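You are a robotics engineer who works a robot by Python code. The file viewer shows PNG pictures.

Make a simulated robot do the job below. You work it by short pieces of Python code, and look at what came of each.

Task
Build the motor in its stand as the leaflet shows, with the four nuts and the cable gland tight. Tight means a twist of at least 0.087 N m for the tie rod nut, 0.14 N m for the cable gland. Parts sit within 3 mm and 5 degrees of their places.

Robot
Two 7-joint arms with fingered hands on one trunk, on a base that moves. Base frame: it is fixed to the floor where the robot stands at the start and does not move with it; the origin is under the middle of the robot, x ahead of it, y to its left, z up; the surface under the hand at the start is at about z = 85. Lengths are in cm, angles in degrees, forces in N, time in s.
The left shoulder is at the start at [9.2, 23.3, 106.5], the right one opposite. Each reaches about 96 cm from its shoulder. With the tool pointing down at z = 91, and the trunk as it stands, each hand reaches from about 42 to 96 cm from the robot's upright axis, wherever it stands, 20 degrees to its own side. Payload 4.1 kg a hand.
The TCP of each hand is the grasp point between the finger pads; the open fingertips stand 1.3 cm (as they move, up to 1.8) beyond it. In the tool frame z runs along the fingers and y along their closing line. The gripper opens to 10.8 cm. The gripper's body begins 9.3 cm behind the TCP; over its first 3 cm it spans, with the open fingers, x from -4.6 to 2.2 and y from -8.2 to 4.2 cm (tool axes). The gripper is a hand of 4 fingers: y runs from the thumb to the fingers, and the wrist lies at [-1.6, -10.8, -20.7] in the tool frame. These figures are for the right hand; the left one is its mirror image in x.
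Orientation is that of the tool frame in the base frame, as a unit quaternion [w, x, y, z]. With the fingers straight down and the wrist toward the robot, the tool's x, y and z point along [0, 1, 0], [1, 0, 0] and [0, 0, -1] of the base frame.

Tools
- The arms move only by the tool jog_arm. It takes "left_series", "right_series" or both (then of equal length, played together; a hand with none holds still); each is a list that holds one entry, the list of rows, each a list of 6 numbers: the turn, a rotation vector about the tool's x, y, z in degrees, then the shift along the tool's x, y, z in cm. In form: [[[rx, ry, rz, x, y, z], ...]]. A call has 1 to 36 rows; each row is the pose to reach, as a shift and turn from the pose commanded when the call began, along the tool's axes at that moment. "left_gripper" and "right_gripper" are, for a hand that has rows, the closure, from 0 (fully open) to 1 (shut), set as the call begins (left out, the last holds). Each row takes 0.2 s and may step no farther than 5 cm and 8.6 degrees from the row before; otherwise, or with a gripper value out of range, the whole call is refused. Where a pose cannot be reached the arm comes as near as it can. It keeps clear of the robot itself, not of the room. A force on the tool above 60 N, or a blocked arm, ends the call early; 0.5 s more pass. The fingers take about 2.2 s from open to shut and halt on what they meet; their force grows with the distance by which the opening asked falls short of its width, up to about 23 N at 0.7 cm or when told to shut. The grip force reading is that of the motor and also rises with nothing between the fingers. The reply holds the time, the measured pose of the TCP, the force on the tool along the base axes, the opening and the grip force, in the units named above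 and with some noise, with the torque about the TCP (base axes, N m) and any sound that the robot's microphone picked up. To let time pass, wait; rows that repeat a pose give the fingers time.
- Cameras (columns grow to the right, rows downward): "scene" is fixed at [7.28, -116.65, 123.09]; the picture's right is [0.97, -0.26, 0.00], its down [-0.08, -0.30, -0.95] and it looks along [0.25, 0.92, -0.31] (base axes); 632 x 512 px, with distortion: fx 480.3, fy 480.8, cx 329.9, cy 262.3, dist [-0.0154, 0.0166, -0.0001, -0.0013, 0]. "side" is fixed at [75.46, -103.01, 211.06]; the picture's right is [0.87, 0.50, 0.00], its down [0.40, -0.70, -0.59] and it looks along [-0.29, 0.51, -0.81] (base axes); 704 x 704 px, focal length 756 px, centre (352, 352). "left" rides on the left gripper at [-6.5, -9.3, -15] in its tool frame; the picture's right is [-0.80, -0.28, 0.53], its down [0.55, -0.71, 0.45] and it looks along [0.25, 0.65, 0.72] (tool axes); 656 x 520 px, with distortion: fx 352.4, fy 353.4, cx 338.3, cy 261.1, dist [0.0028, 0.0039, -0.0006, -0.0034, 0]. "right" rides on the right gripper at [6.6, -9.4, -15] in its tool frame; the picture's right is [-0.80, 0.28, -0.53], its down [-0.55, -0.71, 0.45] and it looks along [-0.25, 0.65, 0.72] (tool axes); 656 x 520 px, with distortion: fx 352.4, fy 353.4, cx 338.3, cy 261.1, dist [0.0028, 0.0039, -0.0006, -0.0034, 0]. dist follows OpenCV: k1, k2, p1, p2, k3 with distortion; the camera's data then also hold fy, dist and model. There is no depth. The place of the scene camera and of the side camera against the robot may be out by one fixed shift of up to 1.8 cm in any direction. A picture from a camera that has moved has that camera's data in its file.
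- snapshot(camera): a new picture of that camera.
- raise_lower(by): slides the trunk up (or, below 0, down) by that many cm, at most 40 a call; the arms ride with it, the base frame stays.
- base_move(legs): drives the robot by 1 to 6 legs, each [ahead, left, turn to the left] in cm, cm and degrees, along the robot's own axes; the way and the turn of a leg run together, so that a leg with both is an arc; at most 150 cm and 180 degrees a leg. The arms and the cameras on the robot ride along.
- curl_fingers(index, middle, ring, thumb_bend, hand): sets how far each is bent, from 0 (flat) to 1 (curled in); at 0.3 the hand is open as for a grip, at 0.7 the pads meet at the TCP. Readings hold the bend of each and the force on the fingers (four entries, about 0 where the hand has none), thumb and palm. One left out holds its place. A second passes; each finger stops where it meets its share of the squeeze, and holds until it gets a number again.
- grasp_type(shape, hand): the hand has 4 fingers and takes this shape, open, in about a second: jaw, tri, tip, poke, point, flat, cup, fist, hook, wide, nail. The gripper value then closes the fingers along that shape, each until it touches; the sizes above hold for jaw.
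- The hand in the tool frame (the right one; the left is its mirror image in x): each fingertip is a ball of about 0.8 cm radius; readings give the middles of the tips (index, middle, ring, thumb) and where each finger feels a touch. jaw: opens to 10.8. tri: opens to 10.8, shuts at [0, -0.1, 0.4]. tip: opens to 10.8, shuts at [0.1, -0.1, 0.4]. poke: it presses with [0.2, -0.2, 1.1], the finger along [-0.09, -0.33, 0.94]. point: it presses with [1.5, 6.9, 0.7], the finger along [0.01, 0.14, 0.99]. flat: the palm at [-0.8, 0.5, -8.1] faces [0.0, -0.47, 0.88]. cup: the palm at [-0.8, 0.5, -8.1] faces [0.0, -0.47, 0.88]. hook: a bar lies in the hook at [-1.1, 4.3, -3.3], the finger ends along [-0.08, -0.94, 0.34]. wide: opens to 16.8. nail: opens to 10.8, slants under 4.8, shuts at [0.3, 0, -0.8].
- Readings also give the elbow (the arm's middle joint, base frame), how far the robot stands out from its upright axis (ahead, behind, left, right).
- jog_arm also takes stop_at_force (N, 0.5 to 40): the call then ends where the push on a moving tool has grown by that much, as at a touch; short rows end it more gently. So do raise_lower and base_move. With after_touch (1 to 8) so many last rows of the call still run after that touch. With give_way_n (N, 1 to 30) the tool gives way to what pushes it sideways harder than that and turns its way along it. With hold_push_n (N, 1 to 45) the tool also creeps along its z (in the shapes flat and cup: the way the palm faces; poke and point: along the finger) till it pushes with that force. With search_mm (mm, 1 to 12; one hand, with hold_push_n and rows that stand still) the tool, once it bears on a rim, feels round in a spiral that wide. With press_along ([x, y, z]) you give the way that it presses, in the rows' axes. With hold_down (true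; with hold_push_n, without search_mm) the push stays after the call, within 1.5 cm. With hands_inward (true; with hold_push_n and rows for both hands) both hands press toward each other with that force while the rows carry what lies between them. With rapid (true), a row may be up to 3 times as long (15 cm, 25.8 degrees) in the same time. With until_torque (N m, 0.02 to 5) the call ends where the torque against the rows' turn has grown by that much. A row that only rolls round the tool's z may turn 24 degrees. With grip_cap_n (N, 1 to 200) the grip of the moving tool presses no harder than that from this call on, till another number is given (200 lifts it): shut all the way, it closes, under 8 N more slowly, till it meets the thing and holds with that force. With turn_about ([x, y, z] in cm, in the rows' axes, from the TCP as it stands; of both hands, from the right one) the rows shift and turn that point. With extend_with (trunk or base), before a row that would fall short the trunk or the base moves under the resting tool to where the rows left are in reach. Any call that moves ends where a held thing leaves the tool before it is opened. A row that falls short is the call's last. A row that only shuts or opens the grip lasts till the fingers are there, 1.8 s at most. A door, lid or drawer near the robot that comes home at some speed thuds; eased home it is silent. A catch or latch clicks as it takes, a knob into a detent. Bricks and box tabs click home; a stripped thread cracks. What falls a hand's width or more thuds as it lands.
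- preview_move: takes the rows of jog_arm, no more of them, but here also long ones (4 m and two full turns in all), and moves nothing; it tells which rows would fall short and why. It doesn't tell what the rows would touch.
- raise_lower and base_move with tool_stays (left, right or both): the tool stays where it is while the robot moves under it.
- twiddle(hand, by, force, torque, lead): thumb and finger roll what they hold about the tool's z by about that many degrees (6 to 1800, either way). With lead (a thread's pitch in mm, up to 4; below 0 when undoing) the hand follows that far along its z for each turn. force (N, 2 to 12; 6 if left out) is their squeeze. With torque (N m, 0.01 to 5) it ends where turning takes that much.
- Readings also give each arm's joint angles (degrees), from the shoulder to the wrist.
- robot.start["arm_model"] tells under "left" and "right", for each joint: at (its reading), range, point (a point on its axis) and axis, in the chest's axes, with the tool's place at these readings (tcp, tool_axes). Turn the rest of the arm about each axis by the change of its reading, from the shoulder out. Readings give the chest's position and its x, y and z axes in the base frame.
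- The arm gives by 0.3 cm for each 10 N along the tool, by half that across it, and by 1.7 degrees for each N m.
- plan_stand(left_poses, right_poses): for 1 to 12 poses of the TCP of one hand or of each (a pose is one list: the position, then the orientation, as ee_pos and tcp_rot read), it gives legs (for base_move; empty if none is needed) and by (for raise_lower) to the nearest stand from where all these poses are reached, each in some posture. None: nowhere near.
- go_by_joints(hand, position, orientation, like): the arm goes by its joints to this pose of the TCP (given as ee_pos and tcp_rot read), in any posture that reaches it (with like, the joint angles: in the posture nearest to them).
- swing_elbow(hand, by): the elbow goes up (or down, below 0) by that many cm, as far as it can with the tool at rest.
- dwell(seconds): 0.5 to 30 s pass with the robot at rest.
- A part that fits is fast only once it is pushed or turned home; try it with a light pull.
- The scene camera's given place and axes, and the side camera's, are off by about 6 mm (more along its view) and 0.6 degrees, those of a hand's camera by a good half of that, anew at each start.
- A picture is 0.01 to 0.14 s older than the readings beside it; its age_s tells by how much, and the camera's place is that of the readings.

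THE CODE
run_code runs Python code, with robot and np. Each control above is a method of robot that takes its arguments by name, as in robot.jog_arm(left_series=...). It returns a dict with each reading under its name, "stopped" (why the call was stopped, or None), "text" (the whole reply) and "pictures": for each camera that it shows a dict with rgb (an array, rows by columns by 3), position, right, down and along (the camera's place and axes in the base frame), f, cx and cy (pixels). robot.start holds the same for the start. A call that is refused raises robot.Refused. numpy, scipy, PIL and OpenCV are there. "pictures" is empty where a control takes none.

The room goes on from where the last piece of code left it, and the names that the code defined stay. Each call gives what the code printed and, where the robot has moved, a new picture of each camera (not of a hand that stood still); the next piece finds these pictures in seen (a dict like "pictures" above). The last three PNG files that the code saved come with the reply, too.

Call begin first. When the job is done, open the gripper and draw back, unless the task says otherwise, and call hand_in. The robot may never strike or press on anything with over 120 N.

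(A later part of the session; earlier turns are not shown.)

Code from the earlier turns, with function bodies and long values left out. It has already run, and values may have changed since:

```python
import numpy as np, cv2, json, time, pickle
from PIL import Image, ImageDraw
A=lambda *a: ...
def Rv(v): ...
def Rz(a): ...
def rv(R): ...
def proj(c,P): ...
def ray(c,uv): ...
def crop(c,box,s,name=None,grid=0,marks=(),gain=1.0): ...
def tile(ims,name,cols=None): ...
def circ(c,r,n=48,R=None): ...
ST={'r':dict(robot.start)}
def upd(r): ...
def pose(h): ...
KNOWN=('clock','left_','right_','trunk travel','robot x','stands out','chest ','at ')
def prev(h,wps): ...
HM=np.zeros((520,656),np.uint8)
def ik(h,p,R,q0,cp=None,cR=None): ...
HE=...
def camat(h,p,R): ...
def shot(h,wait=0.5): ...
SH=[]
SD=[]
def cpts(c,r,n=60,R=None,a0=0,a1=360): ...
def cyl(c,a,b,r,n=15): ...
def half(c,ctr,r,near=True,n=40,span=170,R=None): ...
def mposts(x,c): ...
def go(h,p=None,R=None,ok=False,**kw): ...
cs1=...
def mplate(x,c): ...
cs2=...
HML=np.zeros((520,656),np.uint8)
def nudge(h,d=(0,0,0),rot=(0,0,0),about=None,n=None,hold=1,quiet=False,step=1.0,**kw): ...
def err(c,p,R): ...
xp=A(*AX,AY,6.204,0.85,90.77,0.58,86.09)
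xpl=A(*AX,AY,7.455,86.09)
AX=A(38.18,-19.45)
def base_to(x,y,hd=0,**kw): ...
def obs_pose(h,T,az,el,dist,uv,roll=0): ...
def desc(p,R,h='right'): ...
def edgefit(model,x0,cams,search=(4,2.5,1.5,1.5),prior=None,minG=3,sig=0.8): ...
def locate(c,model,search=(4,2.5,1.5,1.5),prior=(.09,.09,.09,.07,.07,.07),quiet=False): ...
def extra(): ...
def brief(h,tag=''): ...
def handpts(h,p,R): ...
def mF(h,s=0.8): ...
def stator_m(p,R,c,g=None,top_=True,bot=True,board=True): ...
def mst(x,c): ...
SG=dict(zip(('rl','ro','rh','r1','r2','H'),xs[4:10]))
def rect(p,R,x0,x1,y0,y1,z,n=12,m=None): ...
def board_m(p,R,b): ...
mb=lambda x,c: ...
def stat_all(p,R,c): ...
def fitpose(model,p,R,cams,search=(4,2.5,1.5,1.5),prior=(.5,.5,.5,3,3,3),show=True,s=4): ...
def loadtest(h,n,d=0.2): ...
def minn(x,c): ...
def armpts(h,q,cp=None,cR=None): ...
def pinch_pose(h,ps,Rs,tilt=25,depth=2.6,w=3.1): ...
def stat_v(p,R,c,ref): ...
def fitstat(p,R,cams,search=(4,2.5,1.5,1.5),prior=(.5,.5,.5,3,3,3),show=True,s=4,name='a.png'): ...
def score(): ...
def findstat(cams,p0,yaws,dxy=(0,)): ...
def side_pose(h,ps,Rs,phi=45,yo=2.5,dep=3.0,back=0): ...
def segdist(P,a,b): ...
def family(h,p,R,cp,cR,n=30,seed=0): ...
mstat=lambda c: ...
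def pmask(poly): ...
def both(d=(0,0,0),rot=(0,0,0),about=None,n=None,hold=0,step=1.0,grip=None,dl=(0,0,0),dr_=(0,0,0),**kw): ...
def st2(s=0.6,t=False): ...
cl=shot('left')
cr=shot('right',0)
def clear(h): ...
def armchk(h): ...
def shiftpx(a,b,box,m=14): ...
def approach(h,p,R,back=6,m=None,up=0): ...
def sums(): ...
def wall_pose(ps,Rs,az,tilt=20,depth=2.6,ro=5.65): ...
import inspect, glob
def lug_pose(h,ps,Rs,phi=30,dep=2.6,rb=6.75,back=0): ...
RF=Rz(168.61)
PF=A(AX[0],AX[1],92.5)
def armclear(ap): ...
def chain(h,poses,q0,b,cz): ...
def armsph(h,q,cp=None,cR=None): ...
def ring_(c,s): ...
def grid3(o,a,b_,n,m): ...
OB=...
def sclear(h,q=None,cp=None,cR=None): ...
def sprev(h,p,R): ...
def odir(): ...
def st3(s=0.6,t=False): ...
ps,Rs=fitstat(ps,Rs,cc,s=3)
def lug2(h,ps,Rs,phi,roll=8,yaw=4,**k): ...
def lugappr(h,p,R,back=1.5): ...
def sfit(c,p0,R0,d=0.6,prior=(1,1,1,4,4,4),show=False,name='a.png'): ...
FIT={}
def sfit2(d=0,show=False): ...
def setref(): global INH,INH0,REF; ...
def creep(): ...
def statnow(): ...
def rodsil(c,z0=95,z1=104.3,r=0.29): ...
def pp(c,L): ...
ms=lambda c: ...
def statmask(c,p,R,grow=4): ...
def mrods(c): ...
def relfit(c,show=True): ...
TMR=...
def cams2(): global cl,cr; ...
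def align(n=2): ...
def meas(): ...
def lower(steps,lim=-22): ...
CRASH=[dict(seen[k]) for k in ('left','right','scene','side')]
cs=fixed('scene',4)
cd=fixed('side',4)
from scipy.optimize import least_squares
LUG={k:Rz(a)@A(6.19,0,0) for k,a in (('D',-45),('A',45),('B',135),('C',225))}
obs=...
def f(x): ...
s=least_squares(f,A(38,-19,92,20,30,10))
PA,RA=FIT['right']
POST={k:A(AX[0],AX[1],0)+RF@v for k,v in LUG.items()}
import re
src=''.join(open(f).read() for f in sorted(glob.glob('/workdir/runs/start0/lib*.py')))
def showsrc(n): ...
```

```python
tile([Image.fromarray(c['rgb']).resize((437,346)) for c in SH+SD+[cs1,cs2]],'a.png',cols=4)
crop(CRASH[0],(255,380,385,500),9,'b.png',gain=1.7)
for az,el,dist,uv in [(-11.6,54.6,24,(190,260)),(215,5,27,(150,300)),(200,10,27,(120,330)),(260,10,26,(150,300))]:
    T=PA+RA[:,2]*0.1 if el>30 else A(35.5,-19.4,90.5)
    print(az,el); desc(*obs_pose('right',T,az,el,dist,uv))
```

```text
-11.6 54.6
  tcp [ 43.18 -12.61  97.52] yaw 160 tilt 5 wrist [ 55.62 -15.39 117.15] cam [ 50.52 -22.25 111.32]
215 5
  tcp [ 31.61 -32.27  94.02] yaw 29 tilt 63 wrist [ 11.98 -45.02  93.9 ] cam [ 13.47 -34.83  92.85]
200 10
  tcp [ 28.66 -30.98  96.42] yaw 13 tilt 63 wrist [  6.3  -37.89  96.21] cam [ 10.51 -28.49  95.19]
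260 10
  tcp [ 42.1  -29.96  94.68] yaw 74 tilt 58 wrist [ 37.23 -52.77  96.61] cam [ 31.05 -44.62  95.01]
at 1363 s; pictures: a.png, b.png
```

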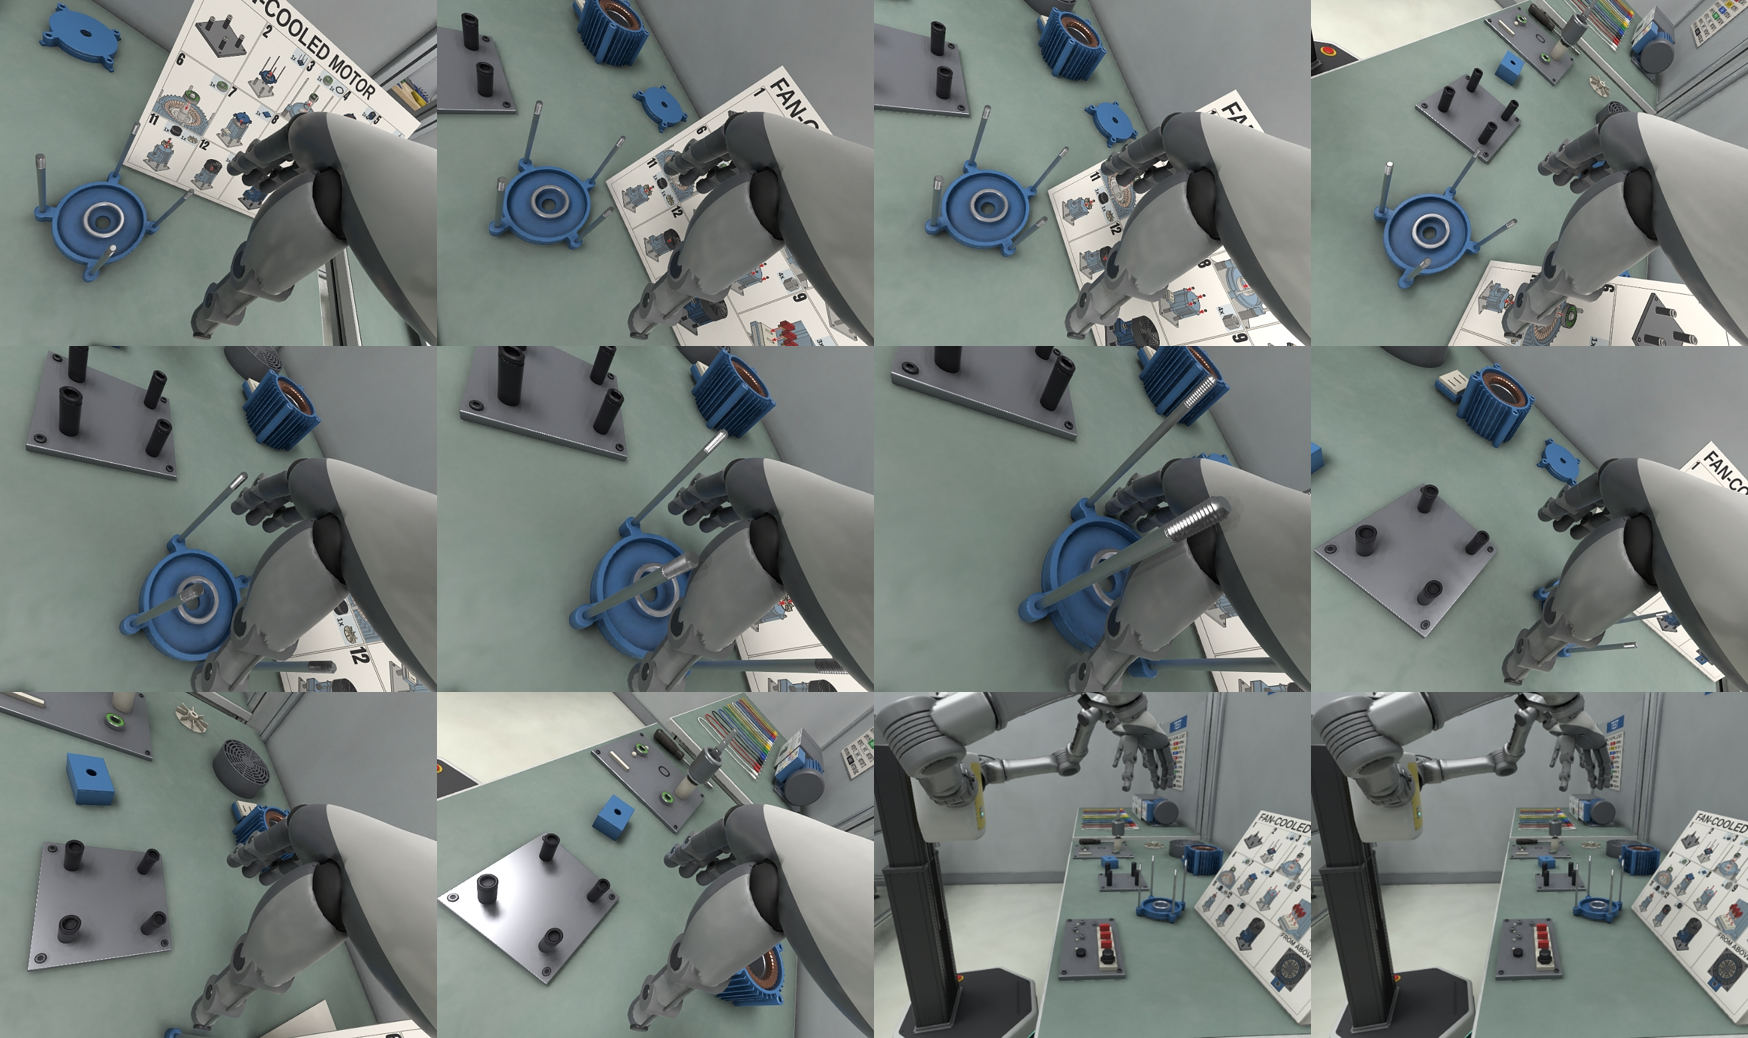

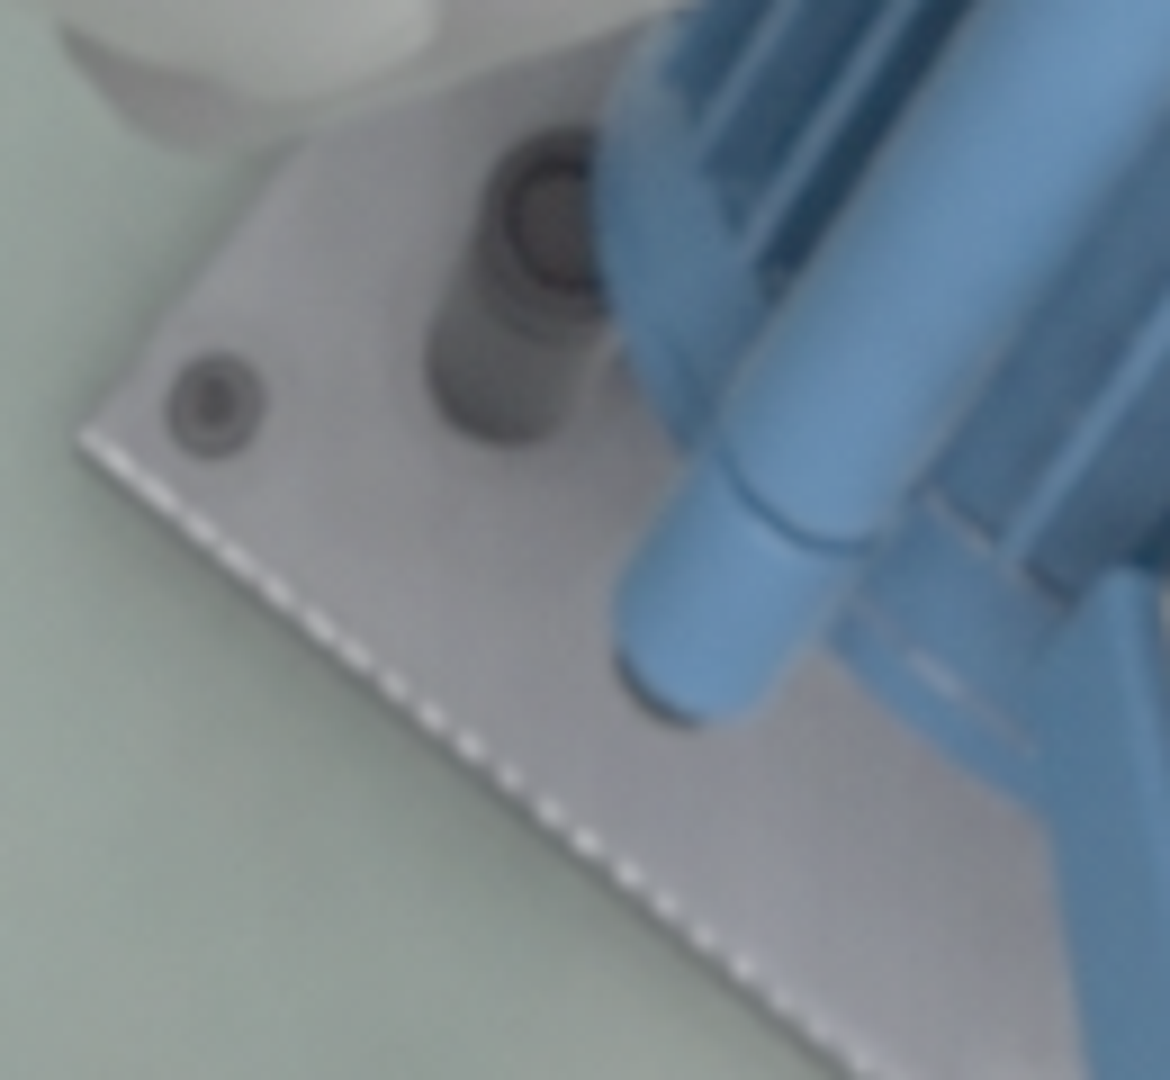

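```python
both(n=1,hold=4,grip=0.7)
nudge('left',(-2,9,5),step=2,quiet=True)
OB['rods']=np.array([PA+RA@(LUG[k]+A(0,0,z)) for k in LUG for z in np.arange(-2,11.8,1.)]+[PA+RA@A(x,y,2.9) for x in (7,11.3) for y in (-3.2,0,3.2)])
pv,Rvw=obs_pose('right',A(35,-19.4,91),190,9,25,(150,320)); desc(pv,Rvw)
sprev('right',pv,Rvw)
print(prev('right',[(A(30,-33,112),Rvw),(pv+A(0,0,8),Rvw),(pv,Rvw)]))
Q=handpts('right',pv,Rvw); print(Q.min(0),Q.max(0),np.linalg.norm(Q[::20,None]-OB['rods'][None],axis=2).min())
```

```text
STOP None stops so far: 1, the hardest at 96 N
  tcp [ 28.37 -28.56  95.58] yaw 6 tilt 61 wrist [  5.3  -32.44  96.14] cam [ 10.68 -23.69  94.91]
   right q [ 21.  25. -70.  74. -74. -78. 123.] e0.00 {'rotor': 58.6, 'rods': 15.9, 'leaf': 39.4, 'lid': 33.8, 'bench': 99}
every row is in reach
right fingertips at the last pose, as now bent (base frame): [[29.9, -28.4, 97.3], [23.8, -30.0, 97.6], [23.0, -31.8, 97.8], [27.4, -28.8, 93.2]]
[  7.55 -35.2   90.85] [ 31.11 -23.32 105.95] 1.4325021821786692
at 1367 s; pictures: scene, right, left, side
```

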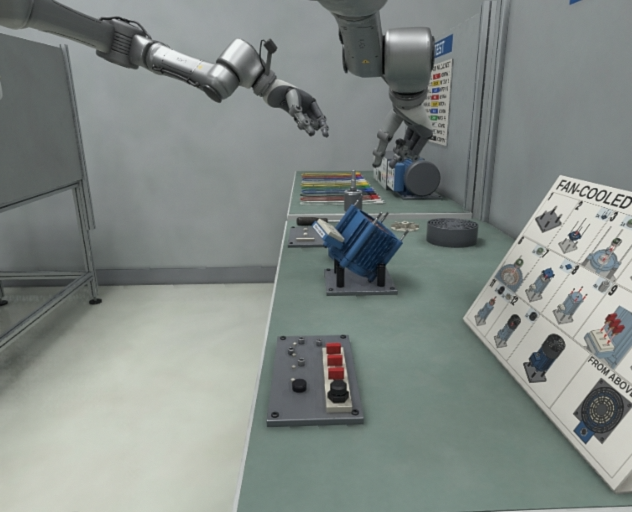

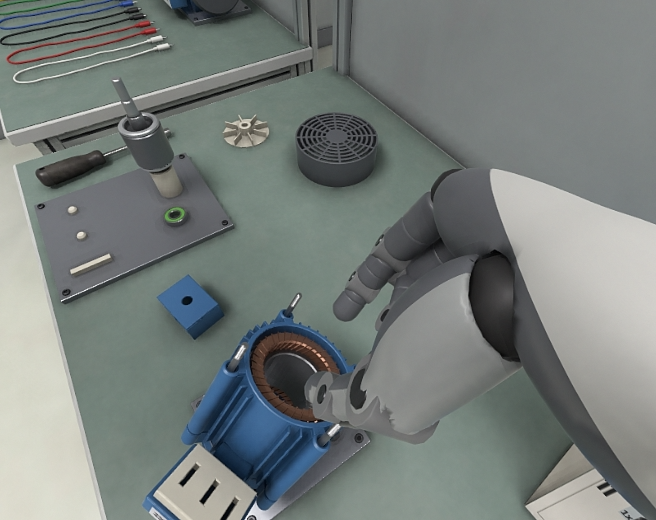

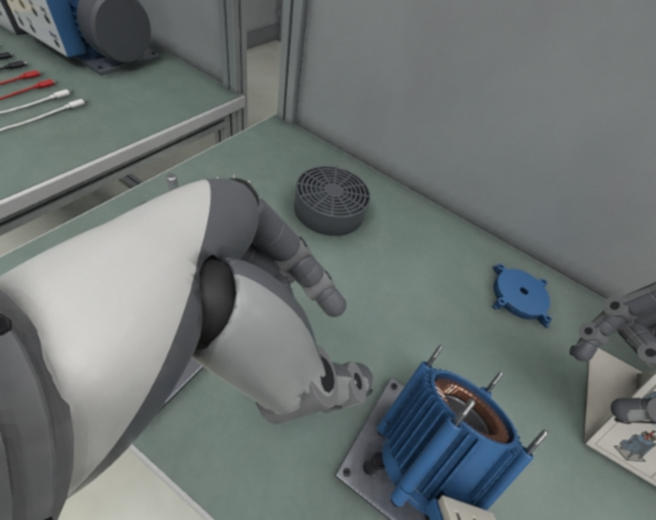

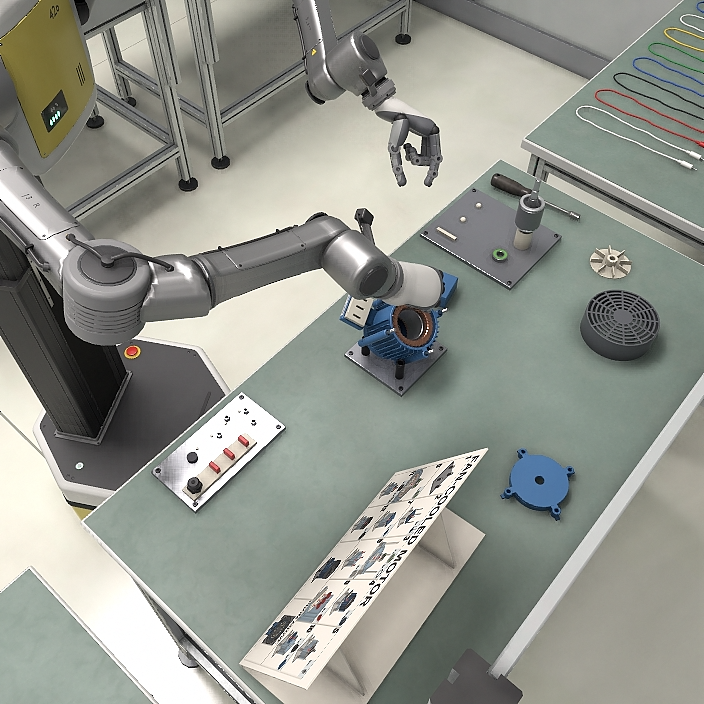

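```python
KNOWN=KNOWN+('stops so far',)
pv,Rvw=obs_pose('right',A(35,-19.4,91),192,7,31,(150,320)); desc(pv,Rvw); sprev('right',pv,Rvw)
Q=handpts('right',pv,Rvw); print(Q.min(0),np.linalg.norm(Q[::20,None]-OB['rods'][None],axis=2).min())
go('right',A(24,-33,114),Rvw,quiet=True); print(sclear('right'))
go('right',pv+A(0,-1,6),Rvw,quiet=True,stop_at_force=5); print(sclear('right'))
go('right',pv,Rvw,quiet=True,stop_at_force=5); print(sclear('right'))
UV=[shot('right')]; c=UV[0]
u=proj(c,A(35,-19.4,91)); crop(c,(u[0]-110,u[1]-110,u[0]+110,u[1]+100),5,'a.png',gain=1.8,grid=20)
```

```text
tcp [ 22.72 -30.05  96.05] yaw 8 tilt 63 wrist [ -0.21 -34.74  95.79] cam [  4.9  -25.8   94.78]
   right q [ 16.  27. -71.  80. -81. -80. 122.] e0.00 {'rotor': 63.6, 'rods': 21.8, 'leaf': 44.0, 'lid': 39.0, 'bench': 99}
[  1.89 -37.3   90.68] 6.253860621739604
{'rotor': 67.1, 'rods': 26.2, 'leaf': 44.9, 'lid': 46.7, 'bench': 24.0}
{'rotor': 64.7, 'rods': 22.5, 'leaf': 45.3, 'lid': 41.4, 'bench': 23.7}
{'rotor': 63.7, 'rods': 21.9, 'leaf': 44.2, 'lid': 39.1, 'bench': 21.5}
at 1379 s; pictures: scene, right, side, a.png
```

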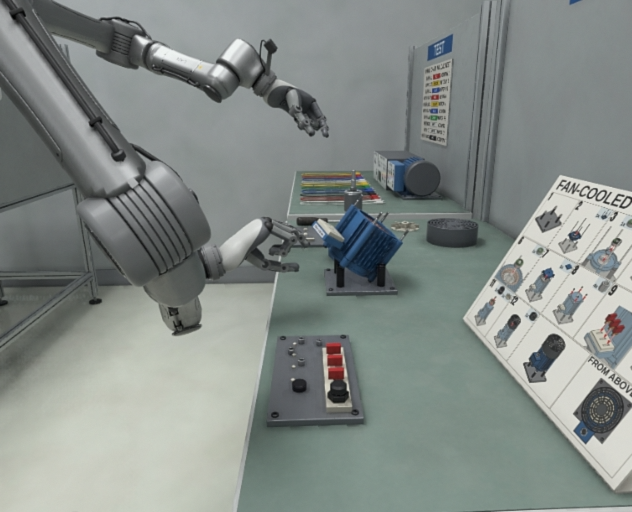

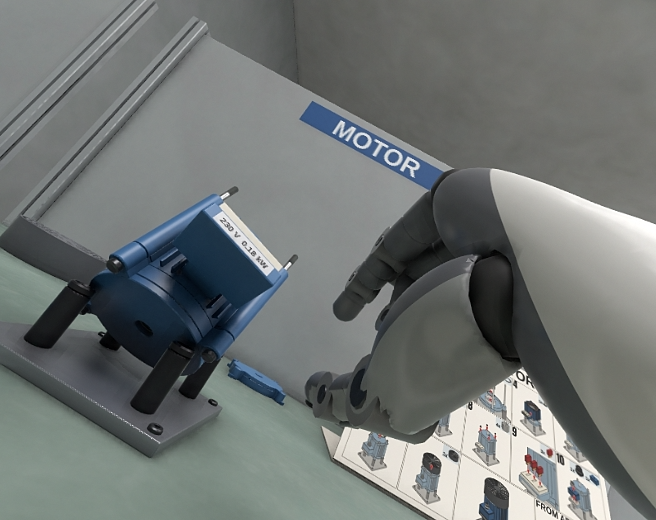

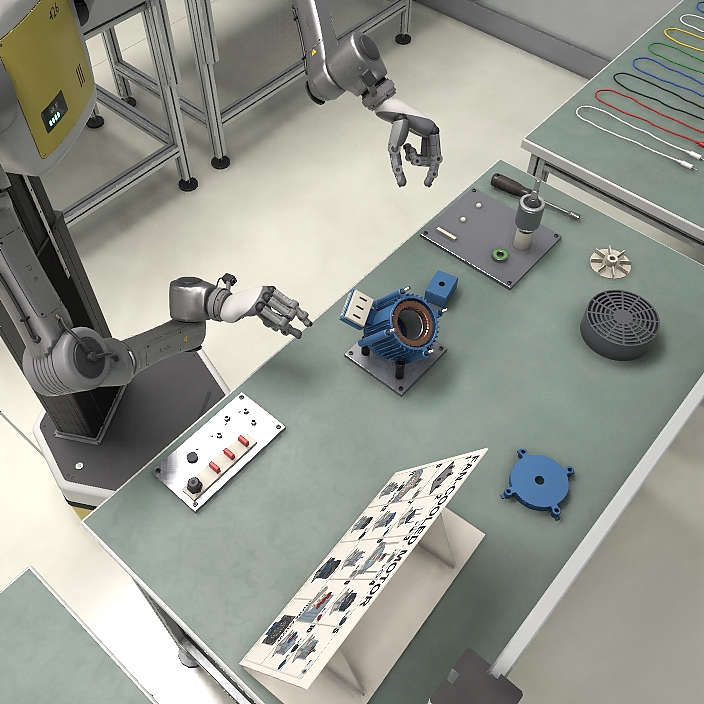

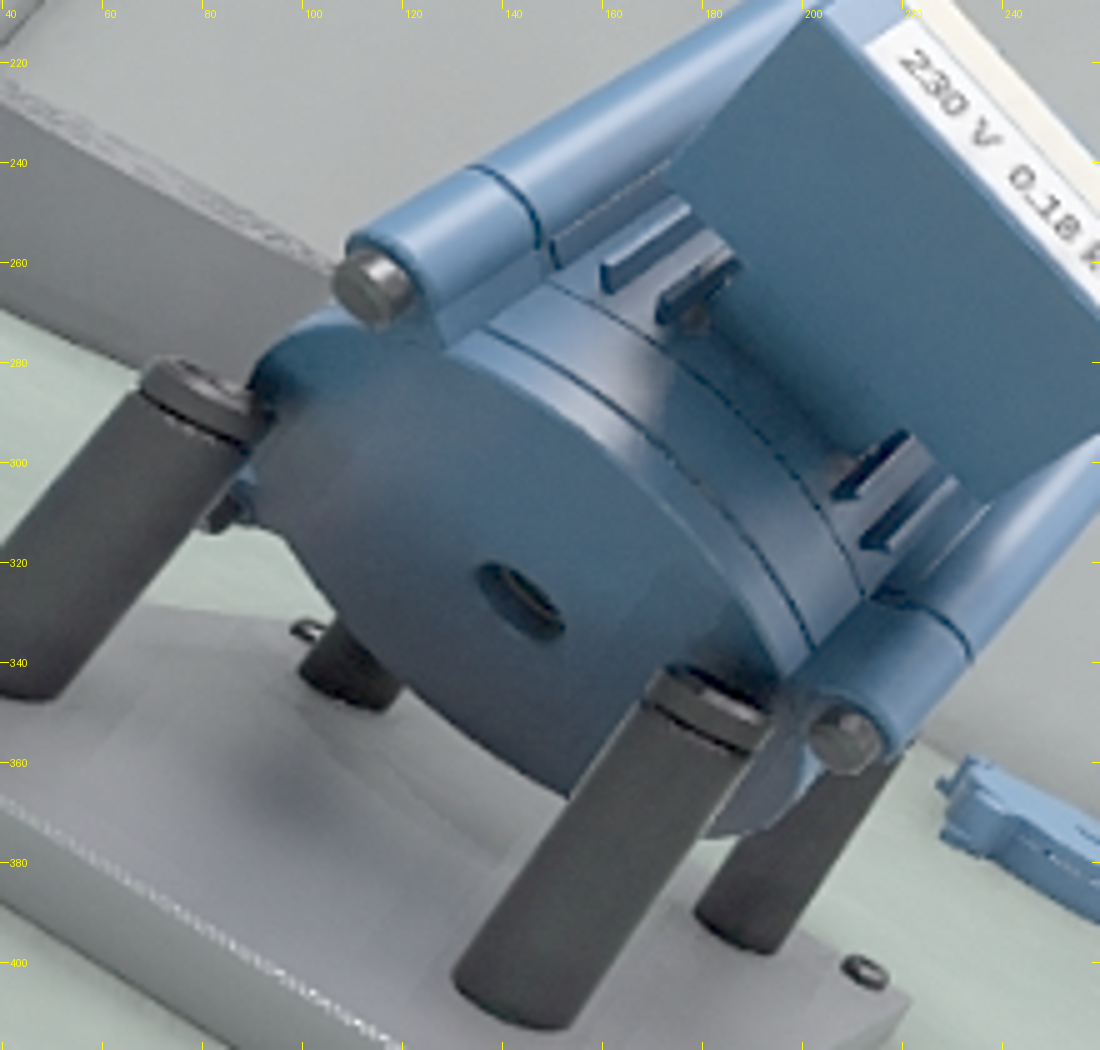

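```python
c=UV[0]; c['mask']=TMR
cL=locate(c,lambda cc:[a for i,a in enumerate(mposts(xp,cc)) if i%5 in(0,1) and i//5 in (1,2)]+mplate(xpl,cc)[1:3],search=(6,4,2,1.5),prior=(.3,.3,.3,.2,.2,.2))
def ax_coord(c,uv,p0,d):
    v=ray(c,uv); M=np.array([v,-d]).T; t=np.linalg.lstsq(M,p0-c['position'],rcond=None)[0]; return t[1],np.linalg.norm(c['position']+v*t[0]-p0-d*t[1])
def mund(x,cc):
    p=PA+x[:3]; R=Rv(x[3:6])@RA; o=[]
    for k in 'DA':
        L=p+R@LUG[k]; o+=cyl(cc,L+R[:,2]*0.3,L+R[:,2]*8.3,0.736,14)[:]+[half(cc,L,0.736,True,10,140,R),cpts(L+R[:,2]*x[7],x[8],16,R),half(cc,L+R[:,2]*x[6],0.7,True,10,140,R)]
    o+=[cpts(p,5.18,20,R,-33,33),cpts(p+R[:,2]*x[9],5.12,20,R,-35,35),cpts(p+R[:,2]*x[9],5.12,14,R,120,200),cpts(p+R[:,2]*x[9],x[10],20,R)]
    return o
x0=A(0,0,0,0,0,0,-2.0,-2.4,0.48,-2.0,0.85)
x,inf=edgefit(mund,x0,[cL],search=(5,3,2,1.5),prior=[.3,.3,.3,1,1,1,.5,.5,.1,.5,.2]); print(x,inf)
crop(cL,(40,190,310,420),4.5,'a.png',gain=1.8,marks=[proj(cL,a) for a,b in mund(x,cL)]+[(proj(cL,a),(0,255,0)) for a,b in mposts(xp,cL)])
```

```text
locate r [-0.1   0.1  -0.    0.01  0.   -0.09] used 81/90 med 0.17px in 0.90
[-0.13 -0.03 -0.1  -0.2   0.28  0.45 -1.73 -2.13  0.51 -1.65  0.79] used 182/202 med 0.19px in 0.84
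at 1379 s; pictures: a.png
```

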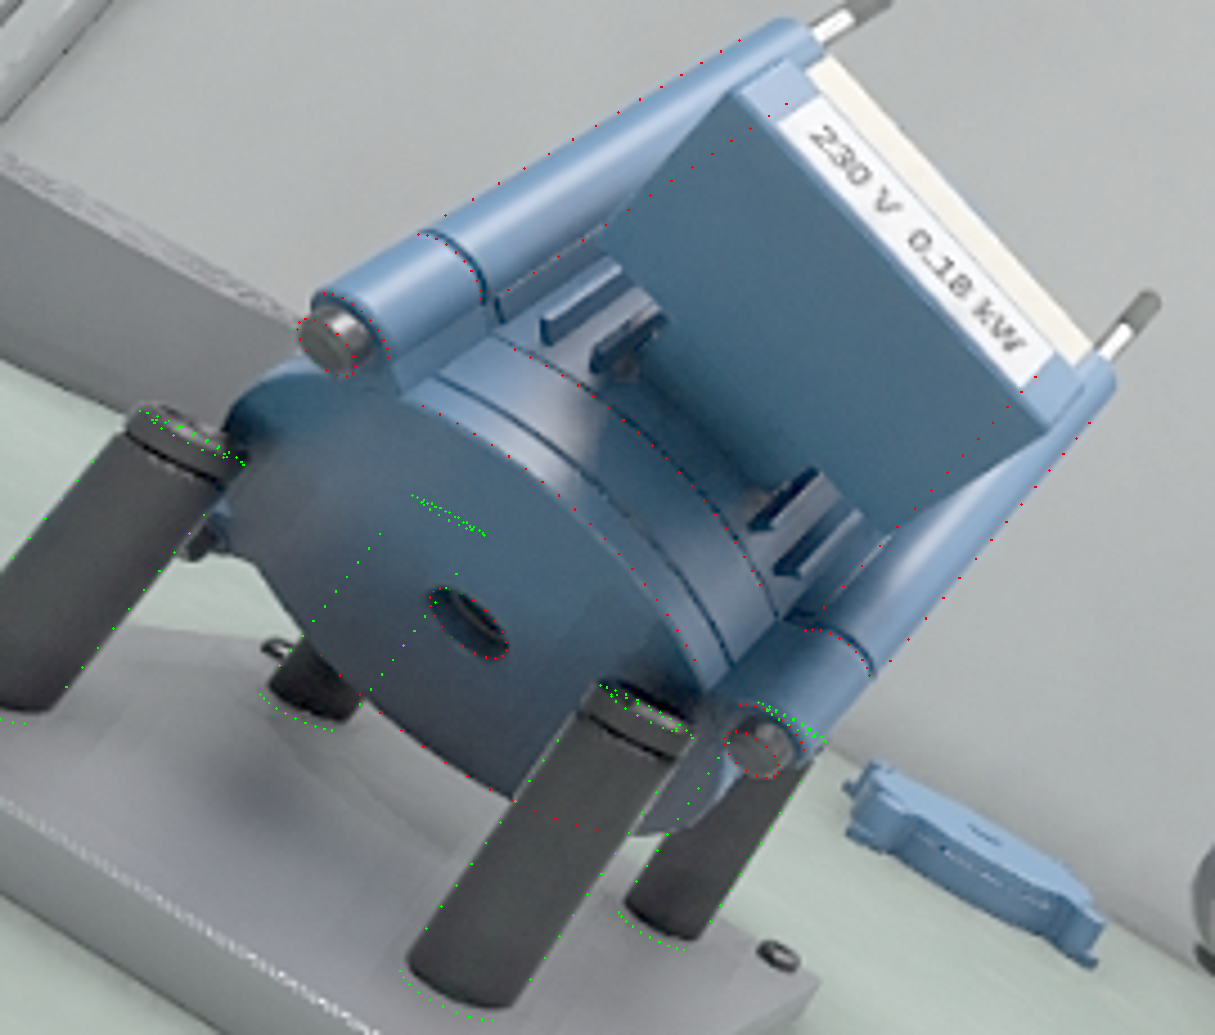

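```python
PA=PA+x[:3]*0.7; RA=Rv(x[3:6]*0.5)@RA
def rod_pose(h,ps,Rs,k,az,phi,zh=10.0,roll=0):
    o=Rs@A(np.cos(np.radians(az)),np.sin(np.radians(az)),0); up=Rs[:,2]; f=np.radians(phi)
    y=np.cross(o,up)*(1 if h=='left' else -1); z=-o*np.cos(f)-up*np.sin(f); R=np.array([np.cross(y,z),y,z]).T
    R=Rv(o*roll)@R
    return ps+Rs@(LUG[k]+A(0,0,zh))-z*0.35,R
def statdist(Q,ps,Rs):
    L=(Q-ps)@Rs; r=np.hypot(L[:,0],L[:,1]); dz=np.maximum(np.maximum(L[:,2]-8.73,-1.7-L[:,2]),0)
    d=[np.hypot(np.maximum(r-5.7,0),dz)]+[np.hypot(np.maximum(np.linalg.norm(L[:,:2]-v[:2],axis=1)-.74,0),dz) for v in LUG.values()]
    d.append(np.linalg.norm(np.maximum(np.abs(L-A(8.5,0,1.9))-A(2.9,3.3,1.0),0),axis=1))
    rods={k:float(np.hypot(np.maximum(np.linalg.norm(L[:,:2]-v[:2],axis=1)-.3,0),np.maximum(L[:,2]-11.9,0)).min().round(1)) for k,v in LUG.items()}
    return float(np.min(d).round(1)),rods
b=A(ST['r']['robot x, y, heading']); print(b,ST['r']['chest position'])
for h,k,az,ph,like in [('right','B',90,50,[60,50,-70,90,80,-40,50]),('right','B',110,60,[60,50,-70,90,80,-40,50]),('right','B',135,70,[60,50,-70,90,80,-40,50]),('left','C',-90,40,[55,50,-70,100,10,-30,130]),('left','D',-45,30,[55,50,-70,100,10,-30,130])]:
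    print(h,k,az,ph)
    for P_,R_ in ((PA,RA),(PF,RF)):
        p,R=rod_pose(h,P_,R_,k,az,ph); desc(p,R,h); cp=A(-28,-26,122); cR=Rz(8); q,e=ik(h,p,R,like,cp,cR); print('     ',q.round(),'e%.1f'%e,sclear(h,q,cp,cR),statdist(handpts(h,p,R)[::3],P_,R_))
```

```text
[-34.46 -34.56  18.  ] [-34.02, -34.44, 142.18]
right B 90 50
  tcp [ 46.9  -23.77  96.51] yaw 19 tilt 63 wrist [ 49.15 -42.35 110.57] cam [ 49.33 -32.21 112.64]
      [ 67.  41. -60.  67. 113. -57.  47.] e0.0 {'rotor': 53.2, 'rods': 11.7, 'leaf': 8.5, 'lid': 35.0, 'bench': 17.4} (0.0, {'D': 8.9, 'A': 3.8, 'B': 1.3, 'C': 6.7})
  tcp [ 41.56 -24.83 102.77] yaw -11 tilt 40 wrist [ 28.1  -36.94 117.6 ] cam [ 32.   -27.37 118.23]
      [ 55.  52. -59. 117.  30. -63. 115.] e0.0 {'rotor': 53.9, 'rods': 13.0, 'leaf': 28.4, 'lid': 35.5, 'bench': 16.7} (0.0, {'D': 8.9, 'A': 3.8, 'B': 1.3, 'C': 6.7})
right B 110 60
  tcp [ 46.96 -23.7   96.53] yaw 40 tilt 60 wrist [ 54.3  -41.4  109.97] cam [ 50.59 -32.06 112.46]
      [ 74.  28. -55.  35. 120. -77.  11.] e0.0 {'rotor': 52.2, 'rods': 13.2, 'leaf': 4.6, 'lid': 34.8, 'bench': 17.0} (0.2, {'D': 9.2, 'A': 4.6, 'B': 1.4, 'C': 7.1})
  tcp [ 41.63 -24.78 102.8 ] yaw 9 tilt 30 wrist [ 32.71 -38.   119.93] cam [ 33.11 -27.72 118.79]
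      [ 65.  56. -66. 112.  51. -51.  89.] e0.0 {'rotor': 53.9, 'rods': 13.3, 'leaf': 26.2, 'lid': 37.0, 'bench': 22.8} (0.2, {'D': 9.2, 'A': 4.6, 'B': 1.4, 'C': 7.1})
right B 135 70
  tcp [ 46.98 -23.62  96.55] yaw 63 tilt 55 wrist [ 58.83 -39.26 109.31] cam [ 51.33 -32.63 111.95]
      [ 80.  15. -21.   9.  90. -96. -24.] e3.4 {'rotor': 51.0, 'rods': 12.5, 'leaf': 5.4, 'lid': 34.0, 'bench': 17.7} (0.7, {'D': 10.1, 'A': 5.1, 'B': 1.3, 'C': 5.7})
  tcp [ 41.67 -24.7  102.83] yaw 34 tilt 20 wrist [ 37.43 -37.83 121.73] cam [ 33.64 -28.64 118.86]
      [ 73.  55. -69. 104.  76. -47.  49.] e0.0 {'rotor': 53.1, 'rods': 13.7, 'leaf': 24.2, 'lid': 37.6, 'bench': 26.6} (0.7, {'D': 10.1, 'A': 5.1, 'B': 1.3, 'C': 5.7})
left C -90 40
  tcp [ 45.3  -14.96  98.81] yaw 19 tilt 44 wrist [ 40.6   -3.3  118.55] cam [ 45.06 -12.16 118.49]
      [ 91.  39. -94.  80. 102. -45.  86.] e0.0 {'rotor': 23.9, 'rods': 11.9, 'leaf': 41.8, 'lid': 20.3, 'bench': 24.3} (0.0, {'D': 3.9, 'A': 9.0, 'B': 6.9, 'C': 1.3})
  tcp [ 43.39 -15.76 102.72] yaw -11 tilt 50 wrist [ 36.14   2.93 114.81] cam [ 35.4   -6.33 118.3 ]
      [  95.   46. -118.   88.   46.   15.  116.] e0.0 {'rotor': 20.5, 'rods': 14.3, 'leaf': 46.3, 'lid': 17.1, 'bench': 20.6} (0.0, {'D': 3.9, 'A': 9.0, 'B': 6.9, 'C': 1.3})
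left D -45 30
  tcp [ 38.07 -17.54 103.45] yaw 63 tilt 28 wrist [ 25.42 -19.13 123.07] cam [ 34.63 -22.74 122.33]
      [  77.   32.  -71.  109.   49. -102.  153.] e0.0 {'rotor': 32.3, 'rods': 13.7, 'leaf': 41.4, 'lid': 29.0, 'bench': 28.8} (0.7, {'D': 1.3, 'A': 5.6, 'B': 10.6, 'C': 5.8})
  tcp [ 34.59 -14.04 102.67] yaw 34 tilt 60 wrist [ 15.23  -4.42 111.64] cam [ 20.84 -10.86 116.68]
      [ 47.  47. -65. 124.   0. -61. 144.] e0.0 {'rotor': 34.1, 'rods': 14.5, 'leaf': 50.6, 'lid': 21.3, 'bench': 20.0} (0.7, {'D': 1.3, 'A': 5.6, 'B': 10.6, 'C': 5.8})
at 1379 s; pictures: none, as the robot has not moved
```

```python
go('right',A(22,-33,114),Rvw,quiet=True)
pB,RB_=rod_pose('right',PA,RA,'B',110,60)
go('right',A(36,-36,120),RB_,quiet=True,ok=True); armchk('right')
upd(robot.raise_lower(by=-17,tool_stays='both')); print(extra(),ST['r']['chest position']); armchk('right'); armchk('left')
go('left',A(36,2,120),pose('left')[1],quiet=True,ok=True)
base_to(-23,-27,8); brief('left'); brief('right'); armchk('right'); armchk('left')
```

```text
right q [ 69.  64. -69.  80. 136. -58.  21.] elbow [ 15. -72. 142.] wrist [ 43. -53. 134.] {'rotor': 75.3, 'rods': 35.9, 'leaf': 29.7}
 [-33.92, -34.41, 125.1]
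   right q [ 83.  69. -68.  80. 140. -69.  32.] elbow [ 15. -72. 133.] wrist [ 43. -53. 134.] {'rotor': 75.3, 'rods': 35.9, 'leaf': 29.8}
   left q [ 86.  61. -79. 112.  55. -49. 123.] elbow [-12.  23. 133.] wrist [ 16.   2. 133.] {'rotor': 42.8, 'rods': 33.2, 'leaf': 68.2}
base [-22.56, -27.89, 7.9] None 
[l] t=1392 p=[ 53.44  -4.21 119.87] yaw=27.2 tilt=43.3 F=[-0.8 -0.2  0.5] T=[0.02 0.03 0.  ] w=2.83 g=0.0 ff=[0.0, 0.0, 0.0, 0.1, 0.0, 0.0]  
[r] t=1392 p=[ 46.84 -41.42 120.02] yaw=30.4 tilt=59.9 F=[-0.2  0.6  0.1] T=[ 0.01  0.   -0.03] w=3.01 g=0.0 ff=[0.1, 0.0, 0.0, 0.1, 0.0, 0.0]  
   right q [ 83.  70. -68.  81. 140. -68.  32.] elbow [ 19. -74. 133.] wrist [ 51. -60. 134.] {'rotor': 81.1, 'rods': 41.5, 'leaf': 23.3}
   left q [ 88.  62. -79. 101.  67. -45. 108.] elbow [  9.  24. 134.] wrist [ 38.   5. 135.] {'rotor': 32.8, 'rods': 33.7, 'leaf': 59.8}
at 1392 s; pictures: scene, right, left, side
```

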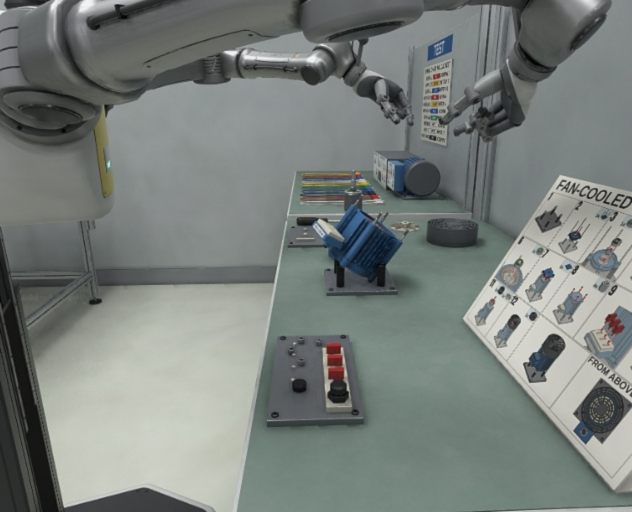

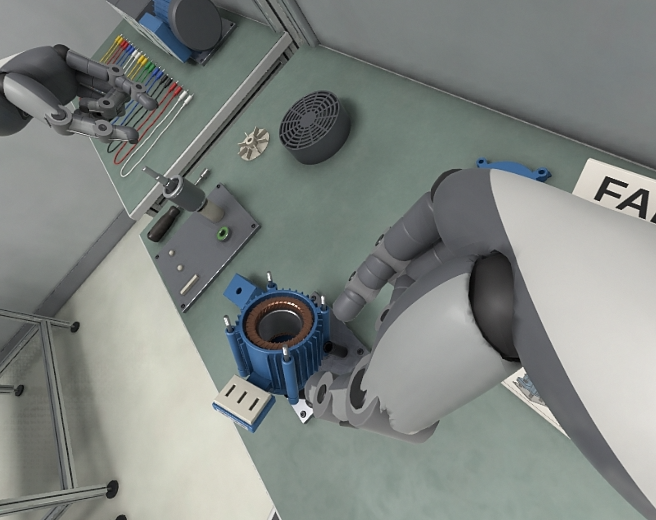

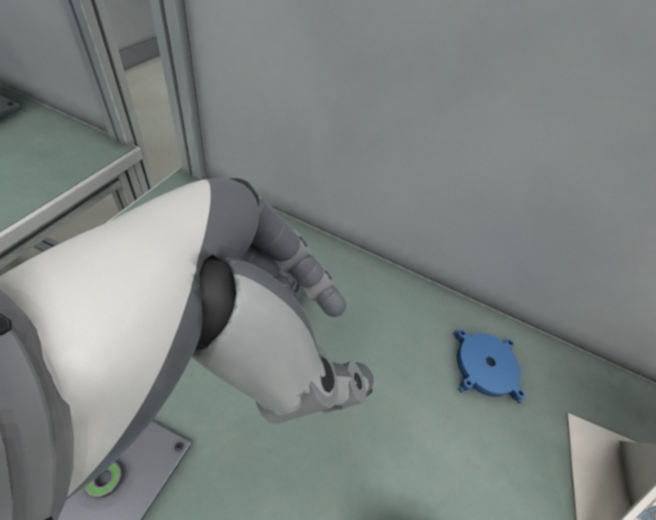

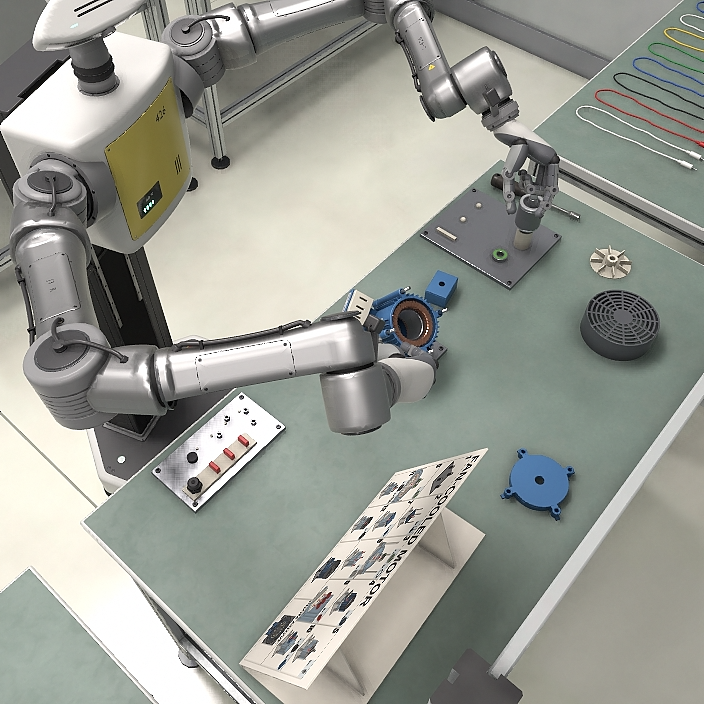

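```python
go('left',A(42,10,120),pose('left')[1],quiet=True,ok=True)
pv=PA+RA[:,2]*37-RB_@HE['right']['pc']; print(pv,proj(camat('right',pv,RB_),PA)); sprev('right',pv,RB_)
go('right',pv+A(0,-3,8),RB_,quiet=True); go('right',pv,RB_,quiet=True,stop_at_force=5); print(sclear('right'))
c=shot('right'); c['mask']=HM; u=proj(c,PA)
FIT['right']=sfit(c,PA,RA); ps,Rs=FIT['right']
crop(c,(u[0]-70,u[1]-70,u[0]+70,u[1]+70),7,'a.png',gain=2.0,marks=[proj(c,circ(ps+Rs[:,2]*0.12,r_,40,Rs)) for r_ in (0.75,1.75,2.27)])
```

```text
[ 54.18 -15.29 105.8 ] [307.87 579.73]
   right q [ 78.  14. -26.  28.  90. -84.  19.] e0.99 {'rotor': 47.3, 'rods': 17.0, 'leaf': 10.5, 'lid': 36.3, 'bench': 26.4}
[r] t=1400 p=[ 54.07 -16.25 108.31] yaw=40.3 tilt=60.3 F=[-0.5  1.1 -0.1] T=[ 0.04  0.   -0.01] w=3.01 g=0.0 ff=[0.0, 0.0, 0.0, 0.1, 0.0, 0.0]  right hand out of reach, approached as far as the arm can: row 3 (row 3: the arm is stretched; short by 3.0 cm and 0.0 degrees)
q [84.9, 14.6, -30.0, 20.4, 96.0, -85.7, 16.1]
Traceback (most recent call last):
  File "code226", line 3, in <module>
    go('right',pv+A(0,-3,8),RB_,quiet=True); go('right',pv,RB_,quiet=True,stop_at_force=5); print(sclear('right'))
                                             ~~^^^^^^^^^^^^^^^^^^^^^^^^^^^^^^^^^^^^^^^^^^^
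Short: move ended short
at 1400 s; pictures: scene, right, left, side
```

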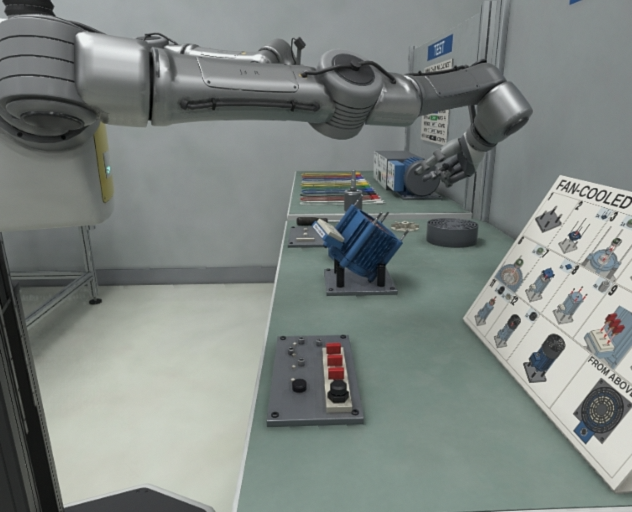

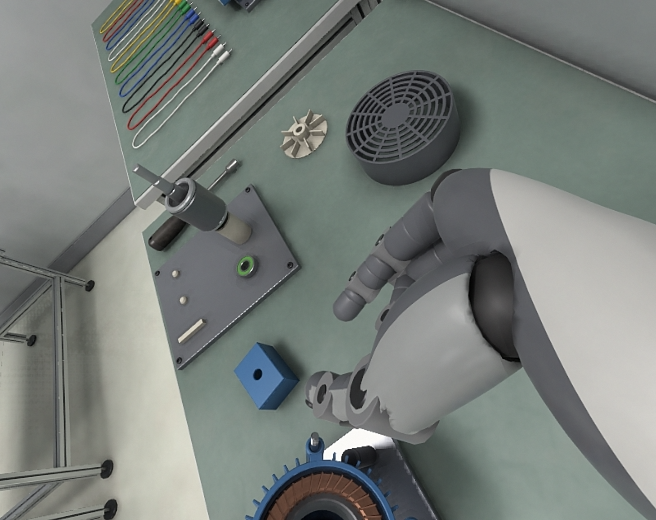

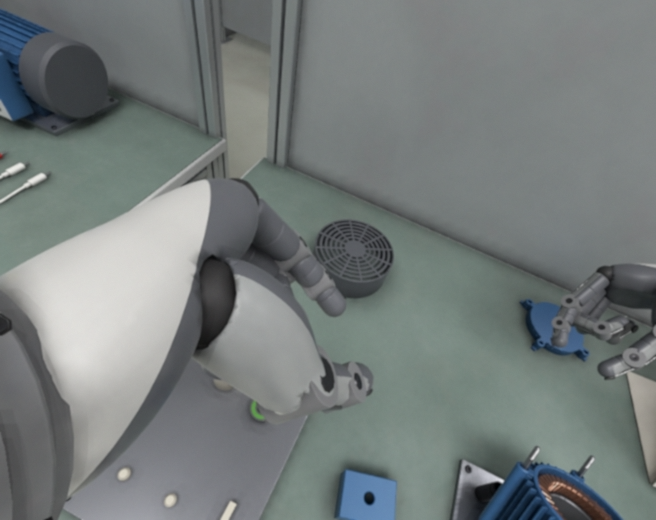

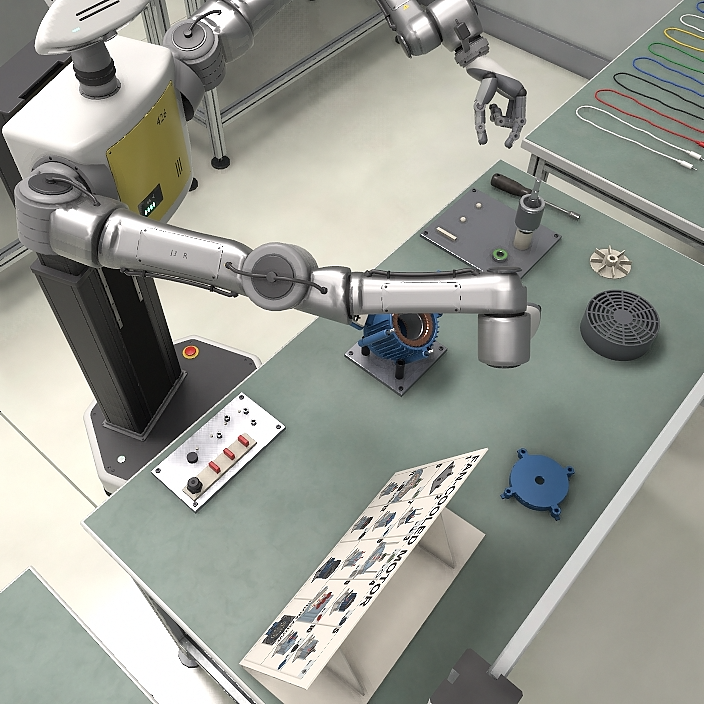

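```python
def masm(c): return stat_v(PA,RA,c,(PA,RA))
pa=pB+RA[:,2]*5; sprev('right',pa,RB_); sprev('right',pB,RB_)
go('right',pa,RB_,quiet=True,stop_at_force=5,grip=0.8); print(sclear('right'))
c=shot('right'); c['mask']=HM; cL=locate(c,masm,search=(7,4,2,1.5)); dp,dr=err(cL,pa,RB_); print(dp,dr)
u=proj(cL,PA+RA[:,2]*5); crop(cL,(u[0]-150,u[1]-150,u[0]+150,u[1]+130),3.5,'a.png',gain=1.6,marks=[proj(cL,a) for a,b in masm(cL)]); print(ST['r']['right_fingertips'])
```

```text
right q [ 85.  16. -93.   5. 161. -88.  -3.] e2.69 {'rotor': 53.5, 'rods': 17.8, 'leaf': 2.0, 'lid': 38.5, 'bench': 20.4}
   right q [ 81.  14. -93.   5. 161. -86.  -6.] e4.16 {'rotor': 51.8, 'rods': 14.1, 'leaf': 1.4, 'lid': 35.2, 'bench': 15.7}
{'rotor': 53.9, 'rods': 17.0, 'leaf': 4.6, 'lid': 38.2, 'bench': 18.4}
  locate r [ 0.03 -0.05 -0.05  0.16 -0.06  0.11] used 209/430 med 0.26px in 0.75
[ 0.48  0.27 -0.15] [-0.06  0.06  0.19]
[[-0.04, 1.79, 0.38], [-0.91, -0.34, -5.1], [-2.63, -0.68, -6.05], [-0.06, -1.86, 0.27]]
at 1406 s; pictures: scene, right, side, a.png
```

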